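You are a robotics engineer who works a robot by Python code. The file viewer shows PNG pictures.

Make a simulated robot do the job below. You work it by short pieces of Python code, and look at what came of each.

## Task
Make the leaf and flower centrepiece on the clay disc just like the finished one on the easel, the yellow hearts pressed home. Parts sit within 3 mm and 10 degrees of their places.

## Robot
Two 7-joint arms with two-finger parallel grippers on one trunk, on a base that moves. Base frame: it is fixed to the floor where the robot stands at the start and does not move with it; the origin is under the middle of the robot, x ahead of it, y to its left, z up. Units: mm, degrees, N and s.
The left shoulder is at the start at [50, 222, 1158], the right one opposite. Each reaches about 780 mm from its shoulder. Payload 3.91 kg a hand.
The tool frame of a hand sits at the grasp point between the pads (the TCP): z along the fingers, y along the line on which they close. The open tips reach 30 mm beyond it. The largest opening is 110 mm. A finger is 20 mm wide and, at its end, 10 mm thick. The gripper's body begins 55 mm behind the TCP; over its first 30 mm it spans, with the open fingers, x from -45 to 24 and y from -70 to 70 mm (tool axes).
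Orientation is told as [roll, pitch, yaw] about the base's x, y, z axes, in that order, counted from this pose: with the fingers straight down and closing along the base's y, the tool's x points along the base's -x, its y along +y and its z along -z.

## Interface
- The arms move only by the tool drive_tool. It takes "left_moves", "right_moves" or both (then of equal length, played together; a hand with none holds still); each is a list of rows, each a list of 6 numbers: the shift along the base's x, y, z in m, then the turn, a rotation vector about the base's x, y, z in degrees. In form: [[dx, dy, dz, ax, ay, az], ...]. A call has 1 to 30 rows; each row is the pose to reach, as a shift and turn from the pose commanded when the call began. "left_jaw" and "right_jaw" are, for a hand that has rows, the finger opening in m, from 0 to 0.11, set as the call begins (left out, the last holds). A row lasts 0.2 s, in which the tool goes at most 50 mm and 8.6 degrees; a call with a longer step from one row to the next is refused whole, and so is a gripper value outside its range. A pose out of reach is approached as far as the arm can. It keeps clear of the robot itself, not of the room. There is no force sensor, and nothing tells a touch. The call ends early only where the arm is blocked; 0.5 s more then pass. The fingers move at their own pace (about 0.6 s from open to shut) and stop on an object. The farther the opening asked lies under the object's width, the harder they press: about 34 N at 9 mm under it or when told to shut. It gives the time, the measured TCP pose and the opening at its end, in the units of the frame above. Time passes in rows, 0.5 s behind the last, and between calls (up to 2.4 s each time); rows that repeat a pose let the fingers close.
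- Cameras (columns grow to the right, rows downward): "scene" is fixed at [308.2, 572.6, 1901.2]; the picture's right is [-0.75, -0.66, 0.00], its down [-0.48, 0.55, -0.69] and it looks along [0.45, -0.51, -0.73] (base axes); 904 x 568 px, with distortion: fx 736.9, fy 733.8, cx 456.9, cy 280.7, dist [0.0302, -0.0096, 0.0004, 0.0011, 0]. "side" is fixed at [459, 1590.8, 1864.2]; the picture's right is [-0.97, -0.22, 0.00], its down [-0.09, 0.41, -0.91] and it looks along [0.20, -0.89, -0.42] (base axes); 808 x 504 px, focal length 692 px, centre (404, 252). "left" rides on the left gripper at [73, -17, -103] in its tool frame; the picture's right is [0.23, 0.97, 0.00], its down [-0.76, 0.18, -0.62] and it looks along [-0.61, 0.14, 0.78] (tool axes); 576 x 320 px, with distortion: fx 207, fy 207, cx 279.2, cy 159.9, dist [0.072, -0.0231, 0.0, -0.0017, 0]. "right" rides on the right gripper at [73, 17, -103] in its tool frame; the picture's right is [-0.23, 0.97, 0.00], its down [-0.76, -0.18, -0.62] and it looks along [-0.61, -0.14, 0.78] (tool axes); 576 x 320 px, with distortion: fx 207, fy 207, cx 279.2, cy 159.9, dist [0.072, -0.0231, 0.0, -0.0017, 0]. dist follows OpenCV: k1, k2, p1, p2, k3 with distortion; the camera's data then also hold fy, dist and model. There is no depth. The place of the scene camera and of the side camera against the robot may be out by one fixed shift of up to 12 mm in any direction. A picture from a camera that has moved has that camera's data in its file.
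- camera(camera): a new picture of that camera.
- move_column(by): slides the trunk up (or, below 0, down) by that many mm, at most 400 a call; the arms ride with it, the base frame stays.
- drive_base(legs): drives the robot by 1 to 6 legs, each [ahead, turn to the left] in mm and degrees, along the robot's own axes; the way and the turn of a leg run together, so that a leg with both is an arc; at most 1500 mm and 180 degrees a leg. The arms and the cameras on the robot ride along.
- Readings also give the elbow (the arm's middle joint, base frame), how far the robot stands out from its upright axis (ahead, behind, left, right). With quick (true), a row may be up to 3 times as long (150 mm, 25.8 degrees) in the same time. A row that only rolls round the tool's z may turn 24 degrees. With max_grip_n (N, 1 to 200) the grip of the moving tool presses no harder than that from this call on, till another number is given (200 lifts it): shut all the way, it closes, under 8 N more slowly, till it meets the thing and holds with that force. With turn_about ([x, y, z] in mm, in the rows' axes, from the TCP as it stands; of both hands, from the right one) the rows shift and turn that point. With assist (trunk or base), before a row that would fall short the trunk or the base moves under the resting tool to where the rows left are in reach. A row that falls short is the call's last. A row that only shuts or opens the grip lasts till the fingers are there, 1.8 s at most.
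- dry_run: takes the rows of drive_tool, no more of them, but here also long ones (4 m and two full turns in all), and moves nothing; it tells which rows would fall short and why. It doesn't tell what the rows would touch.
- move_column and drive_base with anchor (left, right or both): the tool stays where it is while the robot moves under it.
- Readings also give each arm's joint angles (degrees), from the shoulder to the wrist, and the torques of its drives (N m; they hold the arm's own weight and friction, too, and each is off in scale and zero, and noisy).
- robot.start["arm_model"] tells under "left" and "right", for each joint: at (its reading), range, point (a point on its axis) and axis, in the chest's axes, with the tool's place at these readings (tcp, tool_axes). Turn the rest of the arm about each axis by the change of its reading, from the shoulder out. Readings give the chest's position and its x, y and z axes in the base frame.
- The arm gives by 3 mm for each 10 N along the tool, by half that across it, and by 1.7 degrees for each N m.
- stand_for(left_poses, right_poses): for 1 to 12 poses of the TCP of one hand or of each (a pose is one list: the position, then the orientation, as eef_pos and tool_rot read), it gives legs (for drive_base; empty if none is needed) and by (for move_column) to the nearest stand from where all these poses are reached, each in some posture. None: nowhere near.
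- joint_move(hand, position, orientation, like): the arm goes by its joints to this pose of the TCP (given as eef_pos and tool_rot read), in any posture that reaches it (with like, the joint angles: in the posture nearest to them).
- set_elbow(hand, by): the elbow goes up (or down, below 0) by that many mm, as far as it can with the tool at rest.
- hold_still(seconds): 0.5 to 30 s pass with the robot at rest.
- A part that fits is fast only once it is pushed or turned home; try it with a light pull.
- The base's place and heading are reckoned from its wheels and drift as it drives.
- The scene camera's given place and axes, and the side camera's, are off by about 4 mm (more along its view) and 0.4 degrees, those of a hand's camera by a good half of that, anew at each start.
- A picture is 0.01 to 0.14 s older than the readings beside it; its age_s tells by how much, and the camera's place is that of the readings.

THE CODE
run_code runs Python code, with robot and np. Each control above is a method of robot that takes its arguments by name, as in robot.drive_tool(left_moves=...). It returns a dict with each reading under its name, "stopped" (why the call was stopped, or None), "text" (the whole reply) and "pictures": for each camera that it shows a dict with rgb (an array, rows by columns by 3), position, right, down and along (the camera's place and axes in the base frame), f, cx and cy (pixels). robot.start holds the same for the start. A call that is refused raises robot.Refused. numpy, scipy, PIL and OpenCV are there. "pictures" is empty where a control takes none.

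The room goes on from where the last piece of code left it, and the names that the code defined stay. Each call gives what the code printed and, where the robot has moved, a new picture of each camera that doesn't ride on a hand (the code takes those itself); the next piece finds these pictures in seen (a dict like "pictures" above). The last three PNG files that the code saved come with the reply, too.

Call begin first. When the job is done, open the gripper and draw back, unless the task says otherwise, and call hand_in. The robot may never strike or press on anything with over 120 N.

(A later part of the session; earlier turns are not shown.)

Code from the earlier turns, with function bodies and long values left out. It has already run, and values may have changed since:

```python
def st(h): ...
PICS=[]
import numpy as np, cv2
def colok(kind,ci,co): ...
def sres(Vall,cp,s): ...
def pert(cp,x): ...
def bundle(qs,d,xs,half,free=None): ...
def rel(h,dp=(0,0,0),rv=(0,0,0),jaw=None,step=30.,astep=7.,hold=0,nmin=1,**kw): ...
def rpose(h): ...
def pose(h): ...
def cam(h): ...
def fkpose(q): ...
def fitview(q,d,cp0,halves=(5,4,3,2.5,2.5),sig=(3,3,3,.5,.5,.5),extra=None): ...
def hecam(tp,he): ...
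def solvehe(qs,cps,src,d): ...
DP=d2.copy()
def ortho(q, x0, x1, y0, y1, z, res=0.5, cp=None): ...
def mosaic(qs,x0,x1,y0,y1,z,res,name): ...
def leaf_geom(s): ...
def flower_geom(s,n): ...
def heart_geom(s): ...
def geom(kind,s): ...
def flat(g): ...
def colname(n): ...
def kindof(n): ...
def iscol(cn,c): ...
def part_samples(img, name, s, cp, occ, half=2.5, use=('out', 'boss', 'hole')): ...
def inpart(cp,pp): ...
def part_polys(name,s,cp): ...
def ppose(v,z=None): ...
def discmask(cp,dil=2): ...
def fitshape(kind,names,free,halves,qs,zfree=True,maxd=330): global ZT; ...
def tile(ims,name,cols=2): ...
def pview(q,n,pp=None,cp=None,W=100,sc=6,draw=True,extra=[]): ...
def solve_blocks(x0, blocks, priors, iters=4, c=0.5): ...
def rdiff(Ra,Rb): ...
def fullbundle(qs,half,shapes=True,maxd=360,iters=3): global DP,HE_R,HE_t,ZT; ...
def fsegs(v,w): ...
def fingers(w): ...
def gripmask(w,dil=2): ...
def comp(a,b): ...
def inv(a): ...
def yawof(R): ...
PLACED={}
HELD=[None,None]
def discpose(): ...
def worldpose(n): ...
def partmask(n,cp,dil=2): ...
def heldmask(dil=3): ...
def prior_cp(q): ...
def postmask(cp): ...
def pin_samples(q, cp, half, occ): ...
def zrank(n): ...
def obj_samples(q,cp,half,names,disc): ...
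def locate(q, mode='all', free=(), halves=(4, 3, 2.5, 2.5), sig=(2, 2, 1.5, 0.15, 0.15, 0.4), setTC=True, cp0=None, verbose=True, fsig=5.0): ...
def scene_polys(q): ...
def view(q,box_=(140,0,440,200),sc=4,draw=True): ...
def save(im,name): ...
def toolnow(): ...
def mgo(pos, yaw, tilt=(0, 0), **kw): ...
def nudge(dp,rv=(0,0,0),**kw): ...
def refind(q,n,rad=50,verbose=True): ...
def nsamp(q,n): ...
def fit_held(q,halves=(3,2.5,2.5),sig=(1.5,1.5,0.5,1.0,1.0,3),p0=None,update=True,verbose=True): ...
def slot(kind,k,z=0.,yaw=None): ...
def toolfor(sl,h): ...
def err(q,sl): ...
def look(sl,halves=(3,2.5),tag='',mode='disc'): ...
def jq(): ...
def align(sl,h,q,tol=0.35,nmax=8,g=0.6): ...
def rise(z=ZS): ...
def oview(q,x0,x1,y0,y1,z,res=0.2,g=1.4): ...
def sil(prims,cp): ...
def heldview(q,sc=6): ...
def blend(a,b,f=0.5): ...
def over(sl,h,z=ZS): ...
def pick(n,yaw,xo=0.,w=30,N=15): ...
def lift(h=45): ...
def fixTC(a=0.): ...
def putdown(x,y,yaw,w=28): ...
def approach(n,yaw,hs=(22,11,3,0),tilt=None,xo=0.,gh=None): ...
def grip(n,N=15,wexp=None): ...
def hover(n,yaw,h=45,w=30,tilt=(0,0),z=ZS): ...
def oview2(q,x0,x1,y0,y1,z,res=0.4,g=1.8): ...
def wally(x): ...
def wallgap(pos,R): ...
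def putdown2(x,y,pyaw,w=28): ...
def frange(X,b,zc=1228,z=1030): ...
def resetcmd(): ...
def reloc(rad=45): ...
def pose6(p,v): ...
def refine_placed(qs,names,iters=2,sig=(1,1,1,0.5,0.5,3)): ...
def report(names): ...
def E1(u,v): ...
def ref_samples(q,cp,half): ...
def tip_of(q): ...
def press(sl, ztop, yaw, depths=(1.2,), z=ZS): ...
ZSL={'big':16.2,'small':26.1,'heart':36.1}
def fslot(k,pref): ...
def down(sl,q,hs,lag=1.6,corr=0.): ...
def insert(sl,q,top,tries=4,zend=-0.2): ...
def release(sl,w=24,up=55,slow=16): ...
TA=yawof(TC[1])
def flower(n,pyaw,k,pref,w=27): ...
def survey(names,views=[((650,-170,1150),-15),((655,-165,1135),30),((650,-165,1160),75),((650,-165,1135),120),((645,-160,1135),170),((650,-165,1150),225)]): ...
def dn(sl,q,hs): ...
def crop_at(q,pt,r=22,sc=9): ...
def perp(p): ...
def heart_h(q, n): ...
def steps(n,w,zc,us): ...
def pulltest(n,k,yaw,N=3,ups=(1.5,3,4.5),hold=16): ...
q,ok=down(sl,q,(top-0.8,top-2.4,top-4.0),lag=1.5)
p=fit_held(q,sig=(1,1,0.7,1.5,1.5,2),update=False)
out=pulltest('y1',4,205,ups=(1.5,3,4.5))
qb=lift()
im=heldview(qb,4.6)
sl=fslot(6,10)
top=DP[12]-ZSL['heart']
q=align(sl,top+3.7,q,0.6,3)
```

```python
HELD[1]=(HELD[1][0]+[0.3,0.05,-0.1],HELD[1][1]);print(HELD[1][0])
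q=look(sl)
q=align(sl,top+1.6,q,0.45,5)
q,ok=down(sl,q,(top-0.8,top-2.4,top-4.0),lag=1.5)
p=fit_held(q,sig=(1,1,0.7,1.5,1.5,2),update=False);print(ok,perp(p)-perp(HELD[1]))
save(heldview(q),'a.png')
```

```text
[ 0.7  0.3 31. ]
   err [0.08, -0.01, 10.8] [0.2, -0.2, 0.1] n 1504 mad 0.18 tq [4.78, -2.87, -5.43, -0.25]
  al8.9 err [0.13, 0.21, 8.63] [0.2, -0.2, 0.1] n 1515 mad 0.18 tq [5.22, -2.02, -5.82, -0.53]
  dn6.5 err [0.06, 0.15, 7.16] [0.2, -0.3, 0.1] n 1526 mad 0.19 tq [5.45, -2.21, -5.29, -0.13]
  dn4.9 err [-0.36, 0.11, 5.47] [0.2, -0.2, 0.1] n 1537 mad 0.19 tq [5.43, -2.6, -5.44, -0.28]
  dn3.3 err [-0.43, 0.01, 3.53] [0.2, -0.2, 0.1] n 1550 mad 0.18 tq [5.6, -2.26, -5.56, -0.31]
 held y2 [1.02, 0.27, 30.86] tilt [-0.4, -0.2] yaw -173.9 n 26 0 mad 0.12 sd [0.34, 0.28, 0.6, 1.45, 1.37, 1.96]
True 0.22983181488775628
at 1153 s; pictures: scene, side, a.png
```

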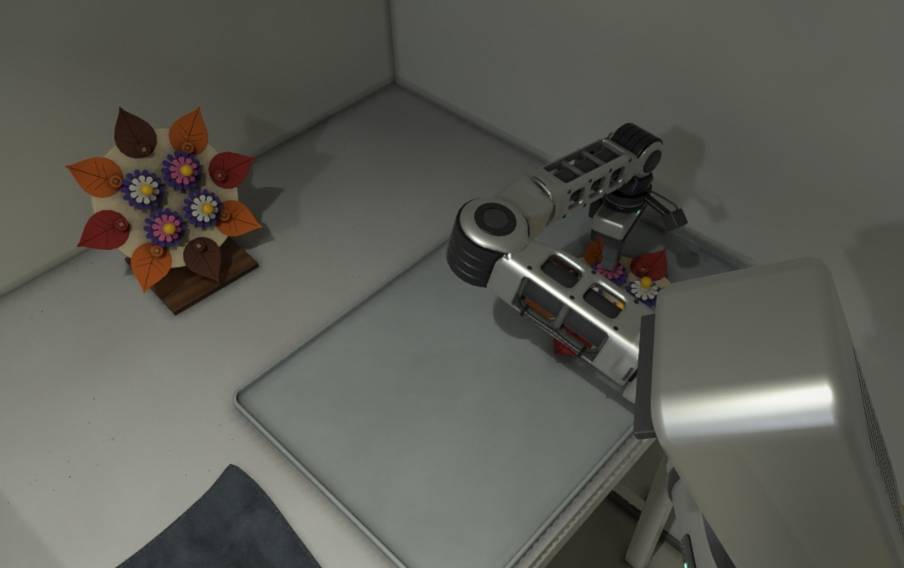

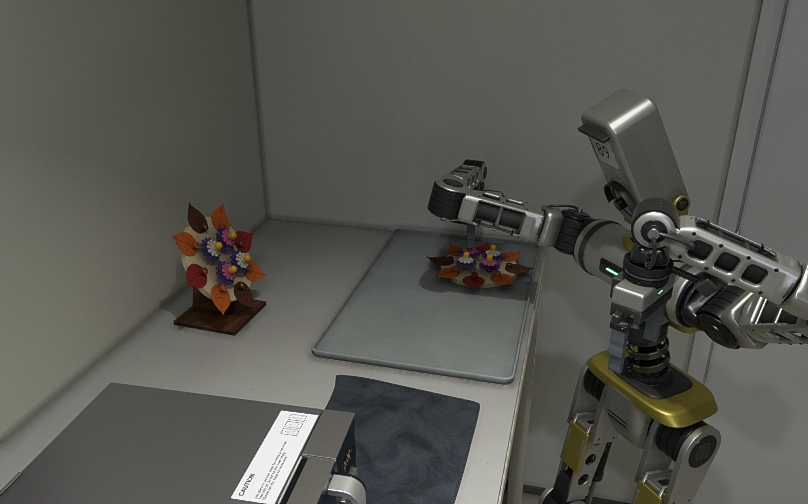

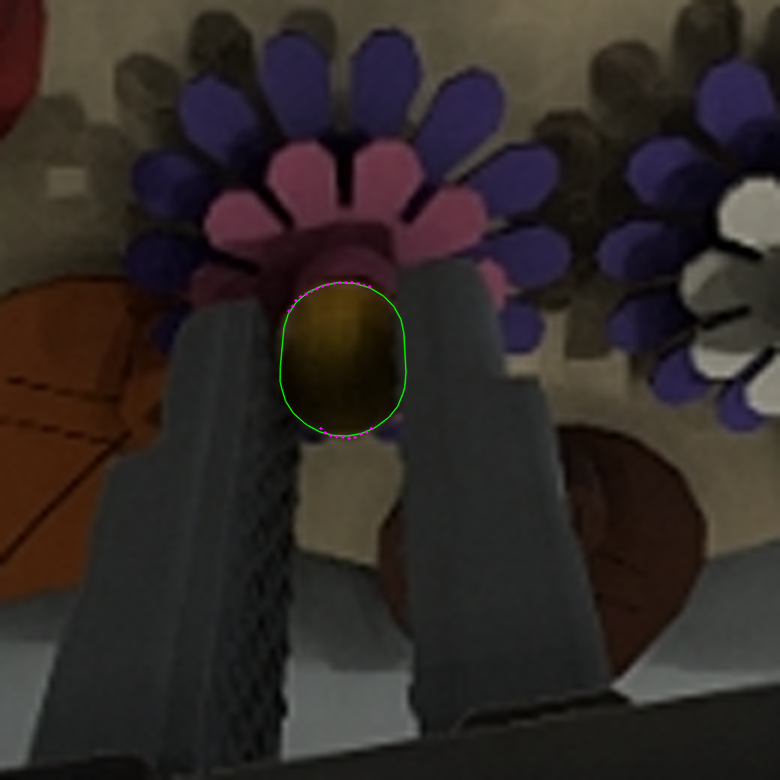

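```python
rel('right',jaw=0,hold=3,max_grip_n=32)
q=dn(sl,q,(1.0,-1.0,-3.5,-6.0,-3.5,-1.8))
q=release(sl,w=25,up=45,slow=14)
names=list(PLACED)
qs=survey(names)
tile([view(o,(0,0,576,320),1.5,False) for o in qs],'a.png')
```

```text
dn1.0 err [-0.44, 0.04, 1.52] [0.2, -0.3, 0.1] n 1551 mad 0.19 tq [5.09, -2.42, -5.76, -0.18]
 held y2 [1.07, 0.26, 30.78] tilt [-0.3, -0.2] yaw -173.9 n 27 0 mad 0.08 sd [0.48, 0.3, 0.93, 1.44, 1.41, 1.96]
  dn-1.0 err [-0.31, 0.15, 1.04] [0.3, -0.2, 0.1] n 1559 mad 0.19 tq [5.66, -2.06, -4.31, -0.07]
 held y2 [1.09, 0.27, 30.69] tilt [-0.3, -0.2] yaw -174.0 n 27 0 mad 0.10 sd [0.49, 0.3, 0.93, 1.45, 1.42, 1.96]
  dn-3.5 err [-0.32, -0.05, 0.88] [0.1, -0.4, 0.1] n 1563 mad 0.19 tq [5.42, -1.48, -2.85, 0.24]
 held y2 [1.03, 0.31, 30.64] tilt [-0.3, -0.3] yaw -173.9 n 27 0 mad 0.13 sd [0.49, 0.28, 0.93, 1.44, 1.42, 1.96]
  dn-6.0 err [-0.22, -0.09, -0.14] [-0.1, -0.3, 0.1] n 1569 mad 0.19 tq [5.25, -2.11, -1.35, 0.4]
 held y2 [0.95, 0.25, 29.96] tilt [-0.6, -0.2] yaw -173.8 n 27 0 mad 0.14 sd [0.49, 0.3, 0.92, 1.45, 1.42, 1.96]
  dn-3.5 err [-0.21, -0.08, -0.14] [-0.0, -0.3, 0.1] n 1561 mad 0.19 tq [5.76, -2.3, -2.92, 0.22]
 held y2 [0.88, 0.23, 30.0] tilt [-0.5, -0.3] yaw -173.9 n 26 0 mad 0.10 sd [0.49, 0.3, 0.93, 1.45, 1.42, 1.96]
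  dn-1.8 err [-0.24, -0.12, -0.15] [0.0, -0.3, 0.0] n 1563 mad 0.19 tq [5.51, -2.62, -3.68, -0.16]
 held y2 [0.91, 0.28, 29.94] tilt [-0.6, -0.2] yaw -173.8 n 27 0 mad 0.09 sd [0.49, 0.29, 0.93, 1.44, 1.43, 1.96]
 loc n=1425 mad=0.14 dx=[1.69, 0.05, 0.17, 0.08, -0.13, 0.11, 0.04, 0.1, 5.37] ['disc', 'br2', 'or2', 'or4', 'red2', 'red1', 'pur1', 'pur2', 'pur3', 'pur4', 'pink2', 'pink1', 'wh1', 'wh2', 'y3', 'y4', 'y1', 'y2']
 placed y2 offset [0.1, 0.05, 0.0] yaw 5.4 (61, 0)
mad 0.104 9045
br2 k 7 d(rad,tan,z) [-0.29, -0.2, 0.86] tilt 0.5 yaw 2.3
or2 k 6 d(rad,tan,z) [-0.65, 0.32, 1.95] tilt 2.9 yaw 0.1
or3 k 4 d(rad,tan,z) [-0.59, -0.02, 1.78] tilt 1.4 yaw 1.5
or4 k 0 d(rad,tan,z) [-0.48, -0.03, 1.37] tilt 1.2 yaw -0.0
br1 k 3 d(rad,tan,z) [-0.21, 0.46, 0.93] tilt 0.5 yaw -0.6
red2 k 1 d(rad,tan,z) [-0.37, 0.34, 1.15] tilt 0.2 yaw 0.2
red1 k 5 d(rad,tan,z) [-0.46, -0.18, 1.02] tilt 0.1 yaw -0.3
or1 k 2 d(rad,tan,z) [-0.65, -0.11, 1.62] tilt 1.1 yaw -0.5
pur1 k 6 d(rad,tan,z) [-0.03, 0.07, 17.21] tilt 0.1 yaw -32.2
pur2 k 4 d(rad,tan,z) [0.18, 0.25, 17.19] tilt 0.1 yaw 44.9
pur3 k 2 d(rad,tan,z) [-0.09, 0.05, 17.29] tilt 0.2 yaw 19.3
pur4 k 0 d(rad,tan,z) [-0.2, -0.01, 17.31] tilt 0.1 yaw -109.6
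pink2 k 6 d(rad,tan,z) [-0.48, 0.12, 26.67] tilt 0.7 yaw 152.9
pink1 k 2 d(rad,tan,z) [-0.25, 0.01, 26.76] tilt 0.8 yaw -26.6
wh1 k 4 d(rad,tan,z) [-0.46, -0.04, 26.96] tilt 0.8 yaw -63.7
wh2 k 0 d(rad,tan,z) [-0.46, -0.37, 26.92] tilt 1.7 yaw -99.9
y3 k 0 d(rad,tan,z) [-0.54, -0.31, 36.95] tilt 0.8 yaw -53.3
y4 k 2 d(rad,tan,z) [-0.58, 0.11, 37.41] tilt 1.3 yaw -73.5
y1 k 4 d(rad,tan,z) [-0.38, 0.2, 37.55] tilt 0.6 yaw -13.8
y2 k 6 d(rad,tan,z) [-0.02, -0.09, 37.35] tilt 1.2 yaw 158.3
at 1174 s; pictures: scene, side, a.png
```

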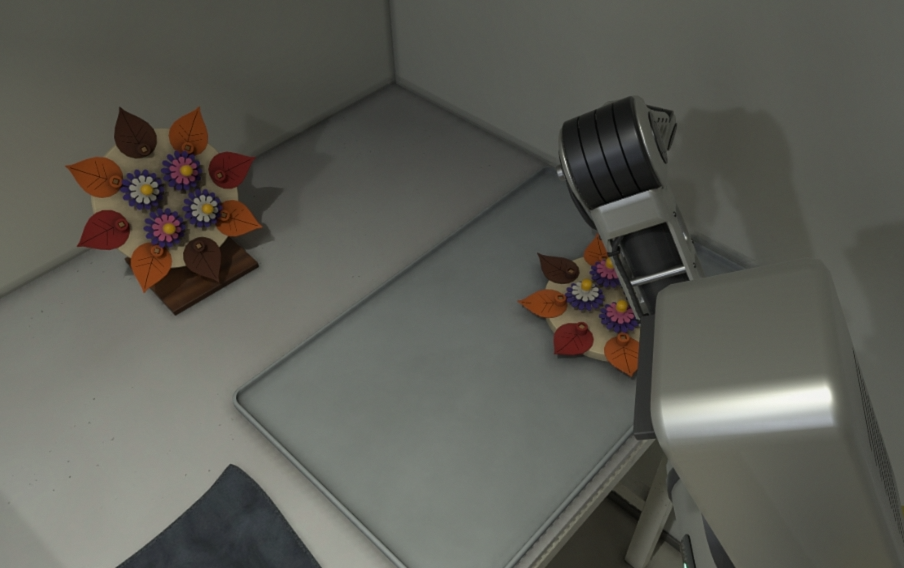

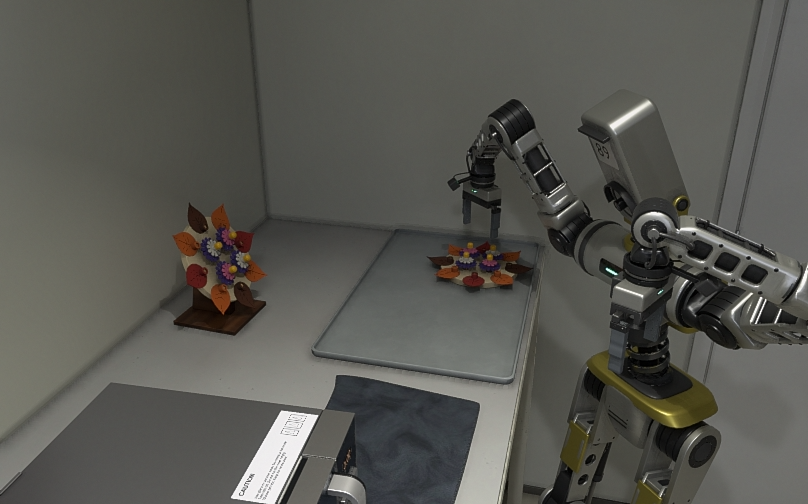

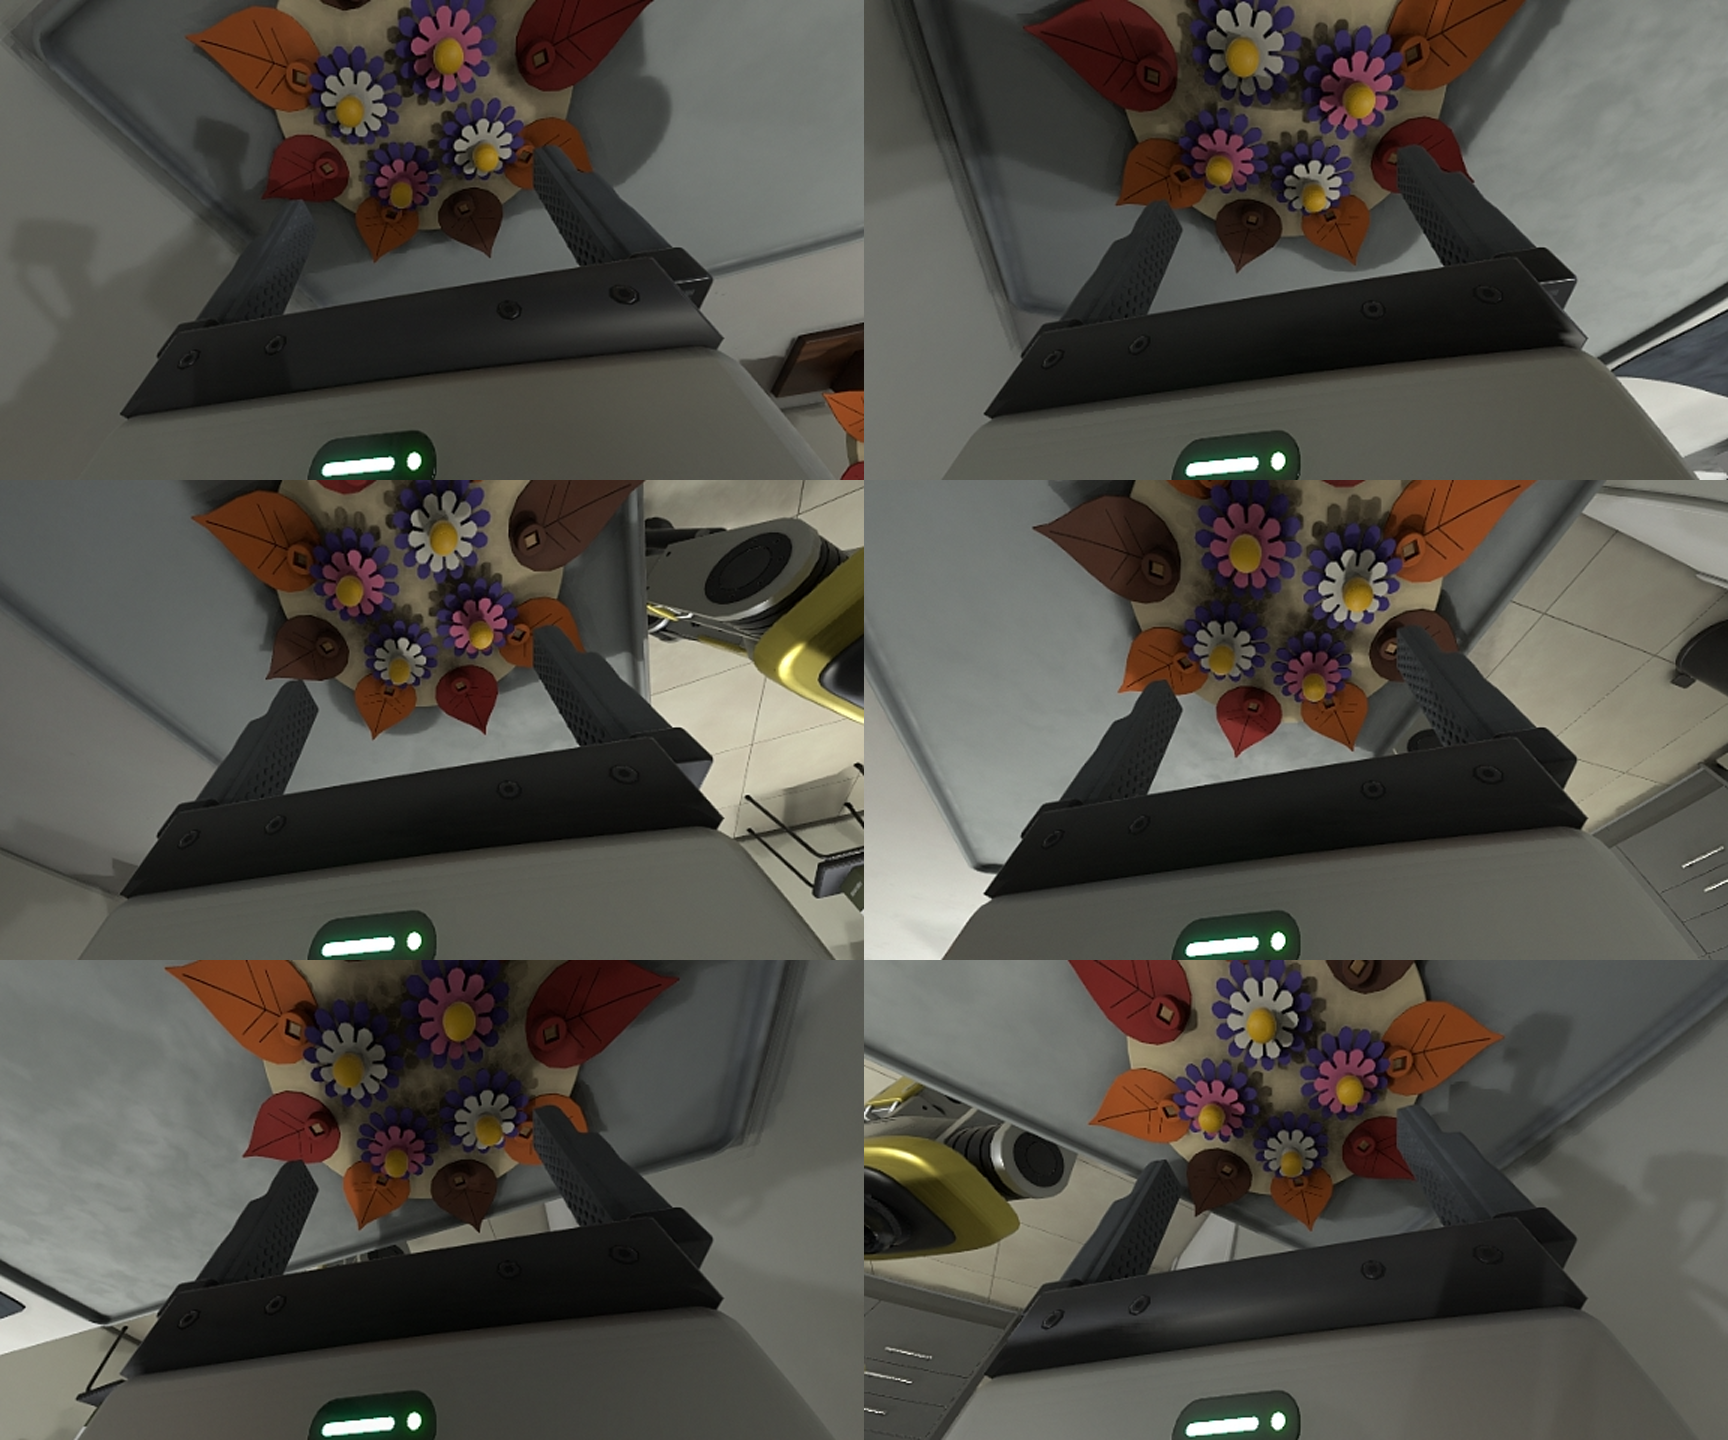

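```python
for n in PLACED:
    p=PLACED[n][0].copy();p[2]-=0.95;PLACED[n]=(p,PLACED[n][1])
for q in qs: locate(q,'disc',verbose=False,setTC=False,cp0=q['cp'])
hs=['y3','y4','y1','y2']
refine_placed(qs,hs+['pink1','pink2','wh1','wh2'],3);report(hs+['pink1','pink2','wh1','wh2'])
rel('right',jaw=0,hold=4,max_grip_n=200)
o1=press(slot('heart',4),51.1,205,depths=(2.5,5,8.5))
o2=press(slot('heart',2),51.1,133,depths=(2.5,5,8.5))
o3=press(slot('heart',6),51.1,10,depths=(2.5,5,8.5))
tile([view(o[-1],(200,40,370,190),3,False) for o in (o1,o2,o3)],'a.png')
```

```text
mad 0.107 9061
y3 k 0 d(rad,tan,z) [-0.56, -0.33, 36.01] tilt 1.0 yaw -53.2
y4 k 2 d(rad,tan,z) [-0.62, 0.16, 36.43] tilt 2.1 yaw -73.8
y1 k 4 d(rad,tan,z) [-0.38, 0.23, 36.61] tilt 0.8 yaw -13.5
y2 k 6 d(rad,tan,z) [0.06, -0.14, 36.4] tilt 1.9 yaw 158.1
pink1 k 2 d(rad,tan,z) [-0.24, 0.02, 25.82] tilt 0.8 yaw -26.6
pink2 k 6 d(rad,tan,z) [-0.47, 0.12, 25.72] tilt 0.7 yaw 152.9
wh1 k 4 d(rad,tan,z) [-0.45, -0.04, 26.02] tilt 0.8 yaw -63.7
wh2 k 0 d(rad,tan,z) [-0.46, -0.38, 25.99] tilt 1.6 yaw -99.9
  before [0.21, -0.31, 4.24] [2.37, -7.36, -2.77, -2.16]
  cmd -2.5 tips [0.25, 0.06, -1.04] [2.13, -7.16, -2.12, -1.63]
  cmd -5 tips [0.28, 0.19, -1.14] [2.06, -5.34, -1.36, -0.8]
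  cmd -8.5 tips [0.31, 0.13, -1.15] [2.08, -2.76, -0.6, 0.35]
  before [0.02, 0.2, 3.56] [4.72, -4.19, -3.84, -1.48]
  cmd -2.5 tips [-0.93, 0.95, -0.97] [5.13, -3.89, -3.32, -0.43]
  cmd -5 tips [-0.88, 0.95, -1.01] [4.38, -2.07, -2.06, 0.07]
WARN cmd-reading [ 0.8 -1.9 -6.7] time: 1193.9
left_eef_pos: [316.0, 623.7, 1295.0]
left_tool_rot: [-0.2, -0.2, -29.5]
left_grip_width: 110.0
left_joint angles: [149.3, 55.8, -113.6, 103.3, 127.5, -108.9, -22.9]
left_joint torques: [4.84, -6.1, 3.81, -4.22, 0.07, -0.14, -0.03]
left_elbow: [48.9, 639.2, 1380.9]
right_eef_pos: [615.6, -130.8, 1095.3]
right_tool_rot: [0.0, 0.2, 133.2]
right_grip_width: 0.1
right_joint angles: [129.0, 13.7, 85.2, 130.4, 62.5, 62.5, -52.0]
right_joint torques: [4.08, -0.77, -1.32, 0.16, 0.25, -0.29, -0.24]
right_elbow: [638.6, 127.6, 1408.6]
right joints allow a turn about the tool's z of: [230.0, -160.0]
trunk travel left (down, up): [-470.0, 12.0]
robot x, y, heading: [229.5, 191.6, 40.4]
stands out: [414.0, 293.0, 530.0, 596.0]
chest position: [228.7, 193.8, 1228.3]
chest axes: [[0.7632, 0.6461, 0.0002], [-0.6461, 0.7632, -0.0018], [-0.0013, 0.0012, 1.0]]
  cmd -8.5 tips [-0.92, 1.05, -1.12] [4.08, -0.77, -1.32, 0.16]
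  before [-0.05, -0.19, 3.69] [5.46, -2.78, -5.75, -0.17]
  cmd -2.5 tips [0.63, -0.95, -1.13] [5.32, -1.39, -4.89, -0.2]
  cmd -5 tips [0.62, -0.97, -1.16] [5.31, -1.64, -3.17, 0.58]
WARN cmd-reading [ 0.8 -2.4 -6.8] time: 1206.5
left_eef_pos: [317.2, 623.1, 1294.3]
left_tool_rot: [-0.2, -0.2, -29.5]
left_grip_width: 110.0
left_joint angles: [149.3, 55.8, -113.6, 103.3, 127.5, -108.9, -22.9]
left_joint torques: [4.64, -6.13, 3.93, -4.14, 0.0, -0.11, -0.07]
left_elbow: [48.9, 639.2, 1380.9]
right_eef_pos: [680.2, -199.7, 1095.1]
right_tool_rot: [-0.4, -0.2, 10.1]
right_grip_width: 0.1
right_joint angles: [106.6, 28.6, 81.9, 108.6, 76.4, 85.1, 72.6]
right_joint torques: [4.67, -0.87, -1.13, 1.39, -0.21, 0.02, -0.25]
right_elbow: [700.8, 88.1, 1300.4]
right joints allow a turn about the tool's z of: [100.0, -290.0]
trunk travel left (down, up): [-470.0, 12.0]
robot x, y, heading: [229.6, 191.6, 40.4]
stands out: [414.0, 293.0, 530.0, 650.0]
chest position: [229.6, 192.6, 1227.9]
chest axes: [[0.7632, 0.6461, 0.0001], [-0.6461, 0.7632, -0.0015], [-0.0011, 0.0011, 1.0]]
  cmd -8.5 tips [0.71, -0.98, -1.26] [4.67, -0.87, -1.13, 1.39]
at 1208 s; pictures: scene, side, a.png
```

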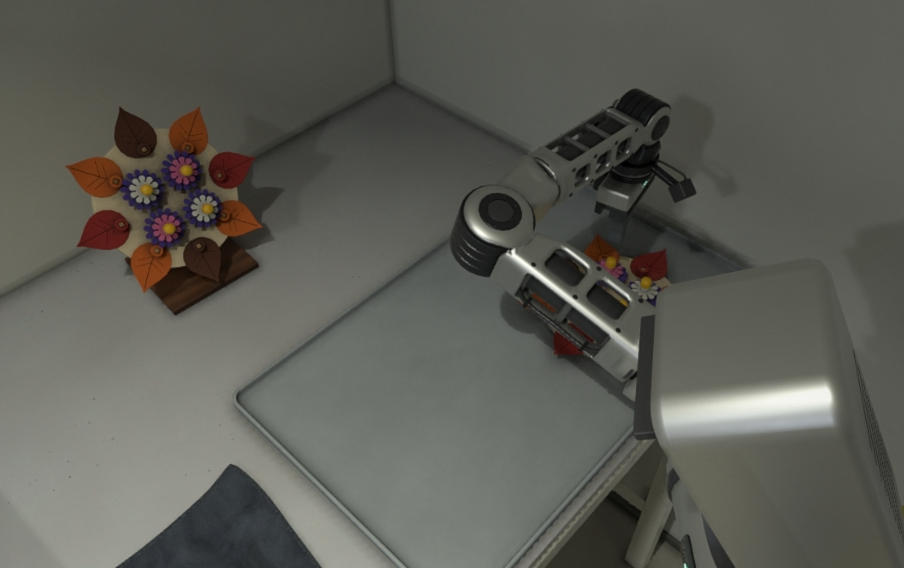

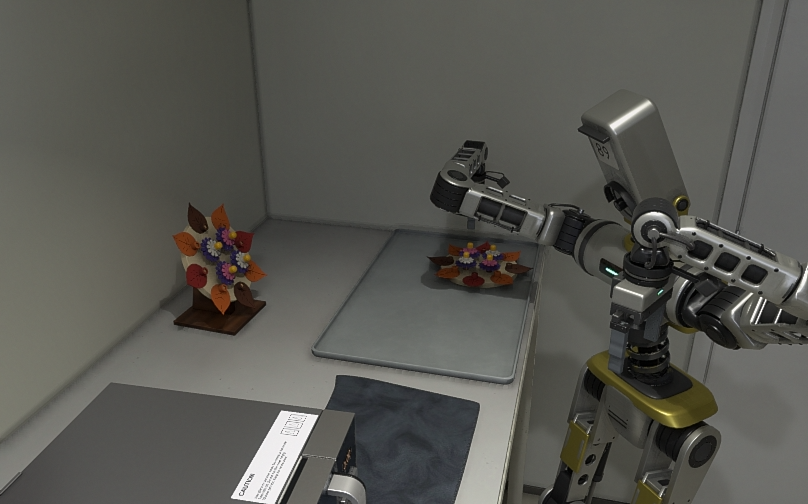

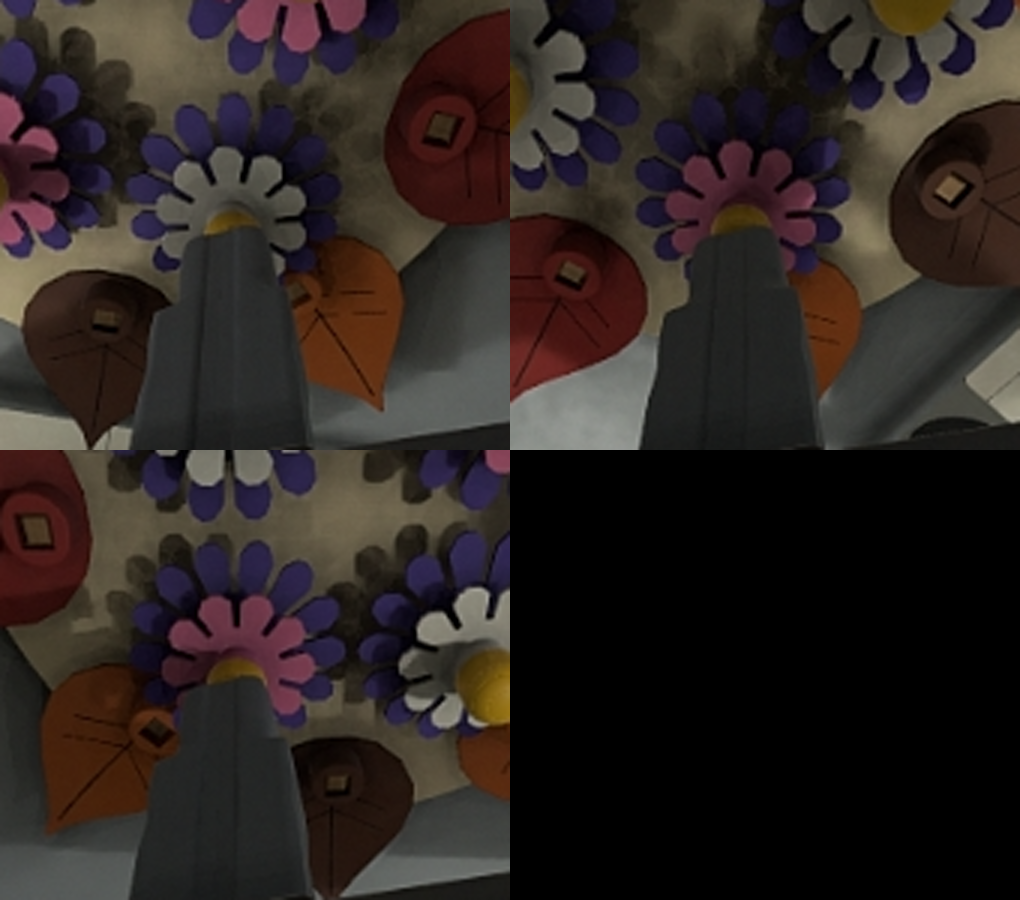

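```python
res={}
for n,k,yaw in (('y2',6,10),('y4',2,133),('y1',4,205)):
    print(n)
    out=pulltest(n,k,yaw,N=2.5,ups=(1.2,2.4,3.6));res[n]=out
    moved=out[-1]['h']-out[0]['h']
    if moved>0.8: print('LOOSE',n);break
    rel('right',jaw=26,hold=5,max_grip_n=30);HELD[0]=None
    nudge((0,0,14),step=8);nudge((0,0,30),step=20)
tile([view(res[n][i],(220,70,350,200),3,False) for n in res for i in (0,-1)],'a.png')
```

```text
y2
 width 15.6
  up 0 tips [-0.22, -0.04, 1.71] heart above seat -0.45 [5.02, -2.46, -4.96, -0.44] 15.6
  up 1.2 tips [-0.22, -0.03, 1.73] heart above seat -0.42 [5.58, -2.57, -6.38, -0.37] 15.6
  up 2.4 tips [-0.14, -0.03, 2.93] heart above seat -0.38 [6.17, -3.03, -6.72, -0.41] 15.7
  up 3.6 tips [-0.08, -0.02, 4.34] heart above seat -0.38 [5.22, -3.29, -6.1, -0.45] 15.7
y4
 width 15.7
  up 0 tips [-0.15, 0.02, 2.2] heart above seat -0.16 [5.68, -4.49, -3.2, -1.47] 15.7
  up 1.2 tips [-0.14, 0.03, 2.28] heart above seat -0.11 [5.41, -5.36, -4.0, -1.88] 15.7
  up 2.4 tips [-0.19, 0.08, 3.66] heart above seat -0.02 [5.53, -5.57, -3.69, -1.84] 15.7
  up 3.6 tips [-0.25, 0.13, 4.76] heart above seat 0.08 [5.89, -5.02, -4.48, -1.7] 15.7
y1
 width 15.6
  up 0 tips [0.0, -0.19, 1.54] heart above seat -0.38 [1.81, -7.22, -2.24, -0.85] 15.6
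  up 1.2 tips [-0.02, -0.2, 1.53] heart above seat -0.38 [2.49, -7.18, -2.79, -1.69] 15.8
  up 2.4 tips [0.0, -0.2, 2.17] heart above seat -0.33 [1.93, -8.82, -3.3, -2.67] 15.8
  up 3.6 tips [0.41, -0.03, 3.93] heart above seat -0.42 [1.9, -9.21, -2.47, -2.23] 15.8
at 1257 s; pictures: scene, side, a.png
```

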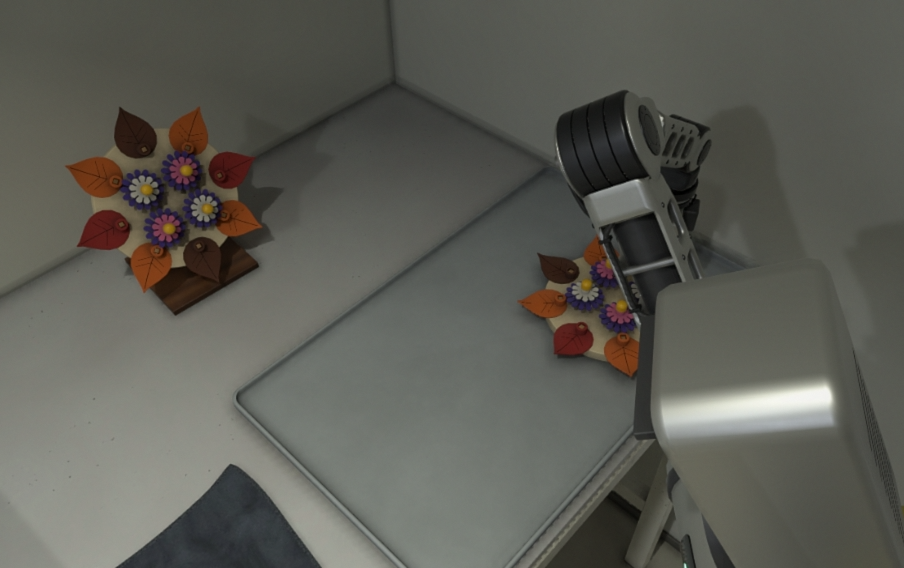

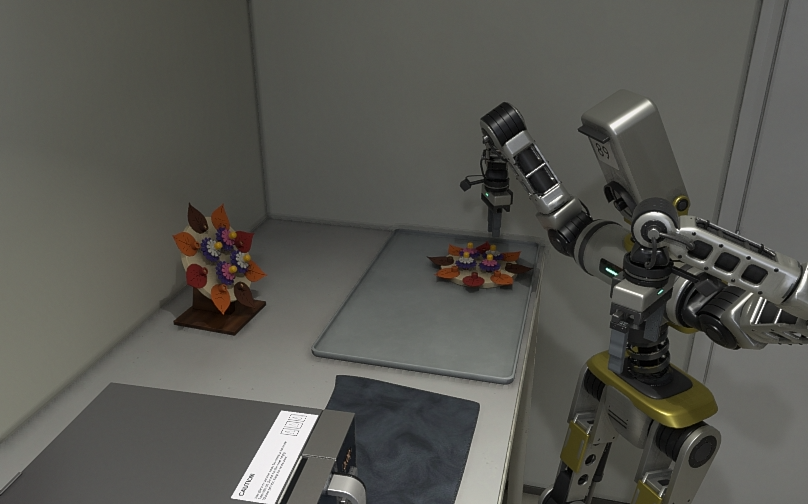

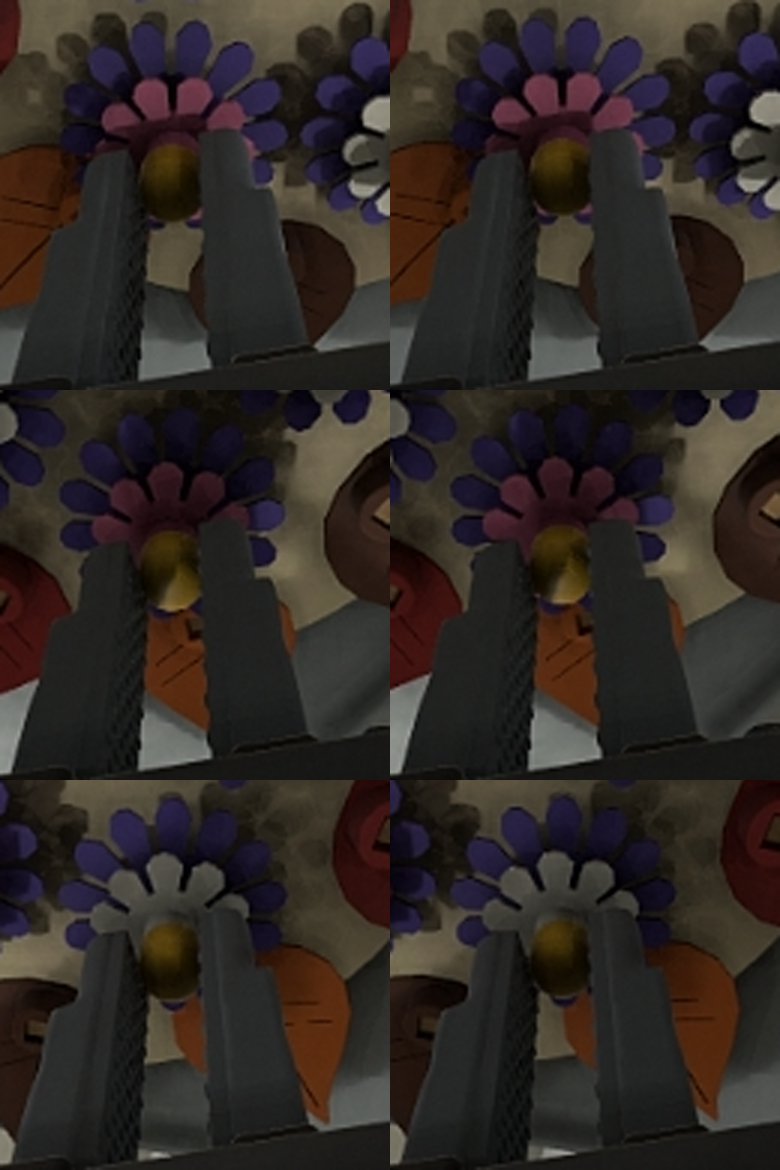

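```python
rise(1135)
qs=survey(['y3','y4','y1','y2','pink1','pink2','wh1','wh2','or2','or3','or1','or4'])
print(len(PICS))
def rect(q,pose,half=150,sc=2.5,z=0):
    g=np.mgrid[half:-half:-1/sc,-half:half:1/sc];P=np.stack([g[1],g[0],np.full_like(g[0],z)],-1).reshape(-1,3)@pose[1].T+pose[0]
    return P,g[0].shape
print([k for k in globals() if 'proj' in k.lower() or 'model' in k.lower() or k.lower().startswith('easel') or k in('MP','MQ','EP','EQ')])
for i,p in enumerate(PICS[:40]): print(i,p.get('name'),np.round(p['position']),np.round(p['along'],2),'cp' in p)
```

```text
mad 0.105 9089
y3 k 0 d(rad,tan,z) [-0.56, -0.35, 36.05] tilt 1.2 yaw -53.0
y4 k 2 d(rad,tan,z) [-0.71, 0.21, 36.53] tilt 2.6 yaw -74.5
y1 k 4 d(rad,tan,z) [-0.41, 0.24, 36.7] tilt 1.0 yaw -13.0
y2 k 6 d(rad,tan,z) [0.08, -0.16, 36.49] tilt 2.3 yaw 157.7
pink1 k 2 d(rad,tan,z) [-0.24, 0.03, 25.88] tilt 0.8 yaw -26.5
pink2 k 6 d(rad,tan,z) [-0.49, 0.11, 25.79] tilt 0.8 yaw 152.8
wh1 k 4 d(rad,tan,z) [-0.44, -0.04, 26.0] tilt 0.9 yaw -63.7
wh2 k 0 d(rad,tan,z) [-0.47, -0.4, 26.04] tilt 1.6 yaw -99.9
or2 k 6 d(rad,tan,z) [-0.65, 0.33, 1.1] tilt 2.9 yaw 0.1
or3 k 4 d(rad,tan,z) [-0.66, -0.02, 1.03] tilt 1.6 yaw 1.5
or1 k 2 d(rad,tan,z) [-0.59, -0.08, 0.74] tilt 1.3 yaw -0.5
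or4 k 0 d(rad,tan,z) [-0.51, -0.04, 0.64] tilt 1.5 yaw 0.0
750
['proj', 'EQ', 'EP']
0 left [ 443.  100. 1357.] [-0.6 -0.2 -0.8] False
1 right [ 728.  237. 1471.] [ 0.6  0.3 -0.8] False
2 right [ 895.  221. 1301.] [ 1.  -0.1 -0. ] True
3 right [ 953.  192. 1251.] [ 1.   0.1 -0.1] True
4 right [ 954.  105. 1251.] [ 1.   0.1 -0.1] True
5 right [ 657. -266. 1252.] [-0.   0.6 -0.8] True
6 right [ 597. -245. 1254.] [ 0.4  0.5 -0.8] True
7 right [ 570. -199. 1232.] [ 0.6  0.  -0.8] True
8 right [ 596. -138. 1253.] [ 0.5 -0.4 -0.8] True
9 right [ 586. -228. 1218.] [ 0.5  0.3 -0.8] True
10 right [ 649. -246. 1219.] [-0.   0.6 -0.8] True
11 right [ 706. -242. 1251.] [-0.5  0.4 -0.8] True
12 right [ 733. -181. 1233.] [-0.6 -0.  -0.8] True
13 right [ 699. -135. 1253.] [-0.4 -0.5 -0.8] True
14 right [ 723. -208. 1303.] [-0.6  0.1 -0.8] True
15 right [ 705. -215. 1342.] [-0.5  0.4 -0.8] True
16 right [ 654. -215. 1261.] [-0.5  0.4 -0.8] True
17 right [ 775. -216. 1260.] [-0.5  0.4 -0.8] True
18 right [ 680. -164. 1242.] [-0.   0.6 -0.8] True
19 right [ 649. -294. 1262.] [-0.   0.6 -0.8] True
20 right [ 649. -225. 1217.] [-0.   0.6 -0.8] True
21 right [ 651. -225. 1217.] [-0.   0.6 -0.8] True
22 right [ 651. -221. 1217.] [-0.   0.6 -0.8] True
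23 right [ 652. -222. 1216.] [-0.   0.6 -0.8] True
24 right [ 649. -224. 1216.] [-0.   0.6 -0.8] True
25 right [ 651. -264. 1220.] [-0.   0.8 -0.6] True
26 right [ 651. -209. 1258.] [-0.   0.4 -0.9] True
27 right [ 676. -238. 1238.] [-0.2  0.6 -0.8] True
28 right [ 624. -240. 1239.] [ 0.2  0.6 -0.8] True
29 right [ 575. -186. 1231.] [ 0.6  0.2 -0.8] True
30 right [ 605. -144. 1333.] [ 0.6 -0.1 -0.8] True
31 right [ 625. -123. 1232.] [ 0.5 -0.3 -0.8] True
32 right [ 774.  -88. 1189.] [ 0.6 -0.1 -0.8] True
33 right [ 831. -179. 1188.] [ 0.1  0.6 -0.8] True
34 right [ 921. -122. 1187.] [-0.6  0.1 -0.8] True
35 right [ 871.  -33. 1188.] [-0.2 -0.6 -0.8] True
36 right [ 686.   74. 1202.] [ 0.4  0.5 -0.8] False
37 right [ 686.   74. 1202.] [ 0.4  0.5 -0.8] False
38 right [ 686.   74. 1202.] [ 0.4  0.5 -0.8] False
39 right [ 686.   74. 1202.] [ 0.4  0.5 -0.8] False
at 1269 s; pictures: scene, side
```

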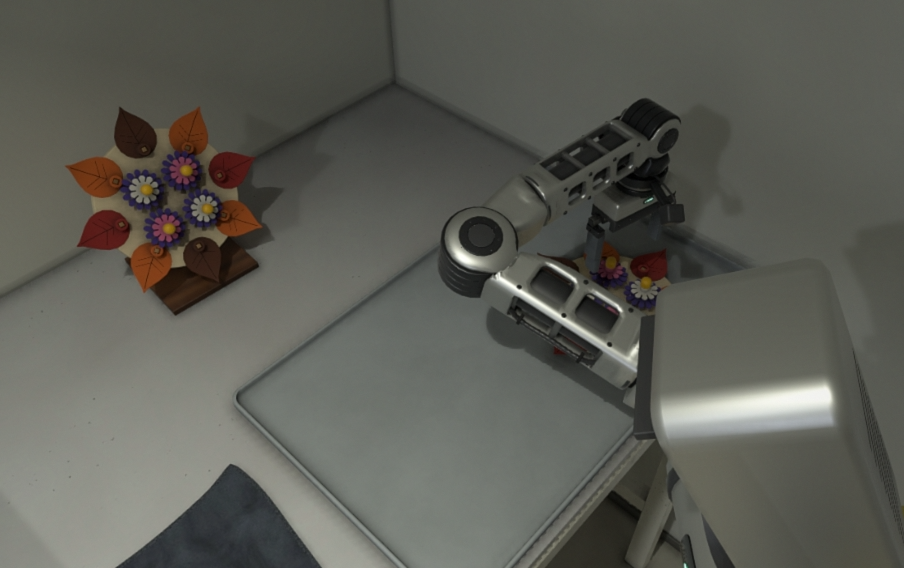

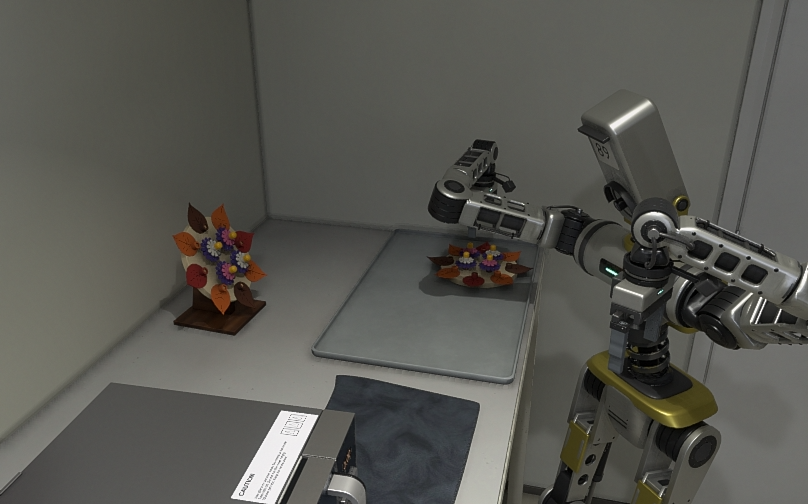

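```python
mgo((660,-150,1190),60,hold=2,jaw=110)
mgo((690,-110,1215),60,hold=2)
qf=cam('right');locate(qf,'disc',verbose=False)
mgo((700,60,1215),75,hold=2)
up=lambda a,s:cv2.resize(a,None,fx=s,fy=s,interpolation=cv2.INTER_CUBIC)
save(np.vstack([np.hstack([up(PICS[3]['rgb'],1.5),up(qf['rgb'],1.5)]),np.hstack([up(PICS[15]['rgb'],1.5),up(PICS[8]['rgb'],1.5)])]),'a.png')
st('right')
s=robot.camera(camera='scene')['pictures']['scene']['rgb'];s0=robot.start['pictures']['scene']['rgb']
save(np.hstack([up(s[90:330,50:290],3),up(s[190:430,490:730],3)]),'b.png')
save(np.hstack([s0,s]),'c.png')
```

```text
right [702.5, 60.5, 1214.1] [-0.3, -0.3, 75.1] w 109.7 q [107.6, -21.4, 69.8, 117.5, 62.6, 104.7, 42.6] el [558.0, 295.4, 1320.0] t 1273.9
at 1274 s; pictures: scene, side, a.png, b.png, c.png
```

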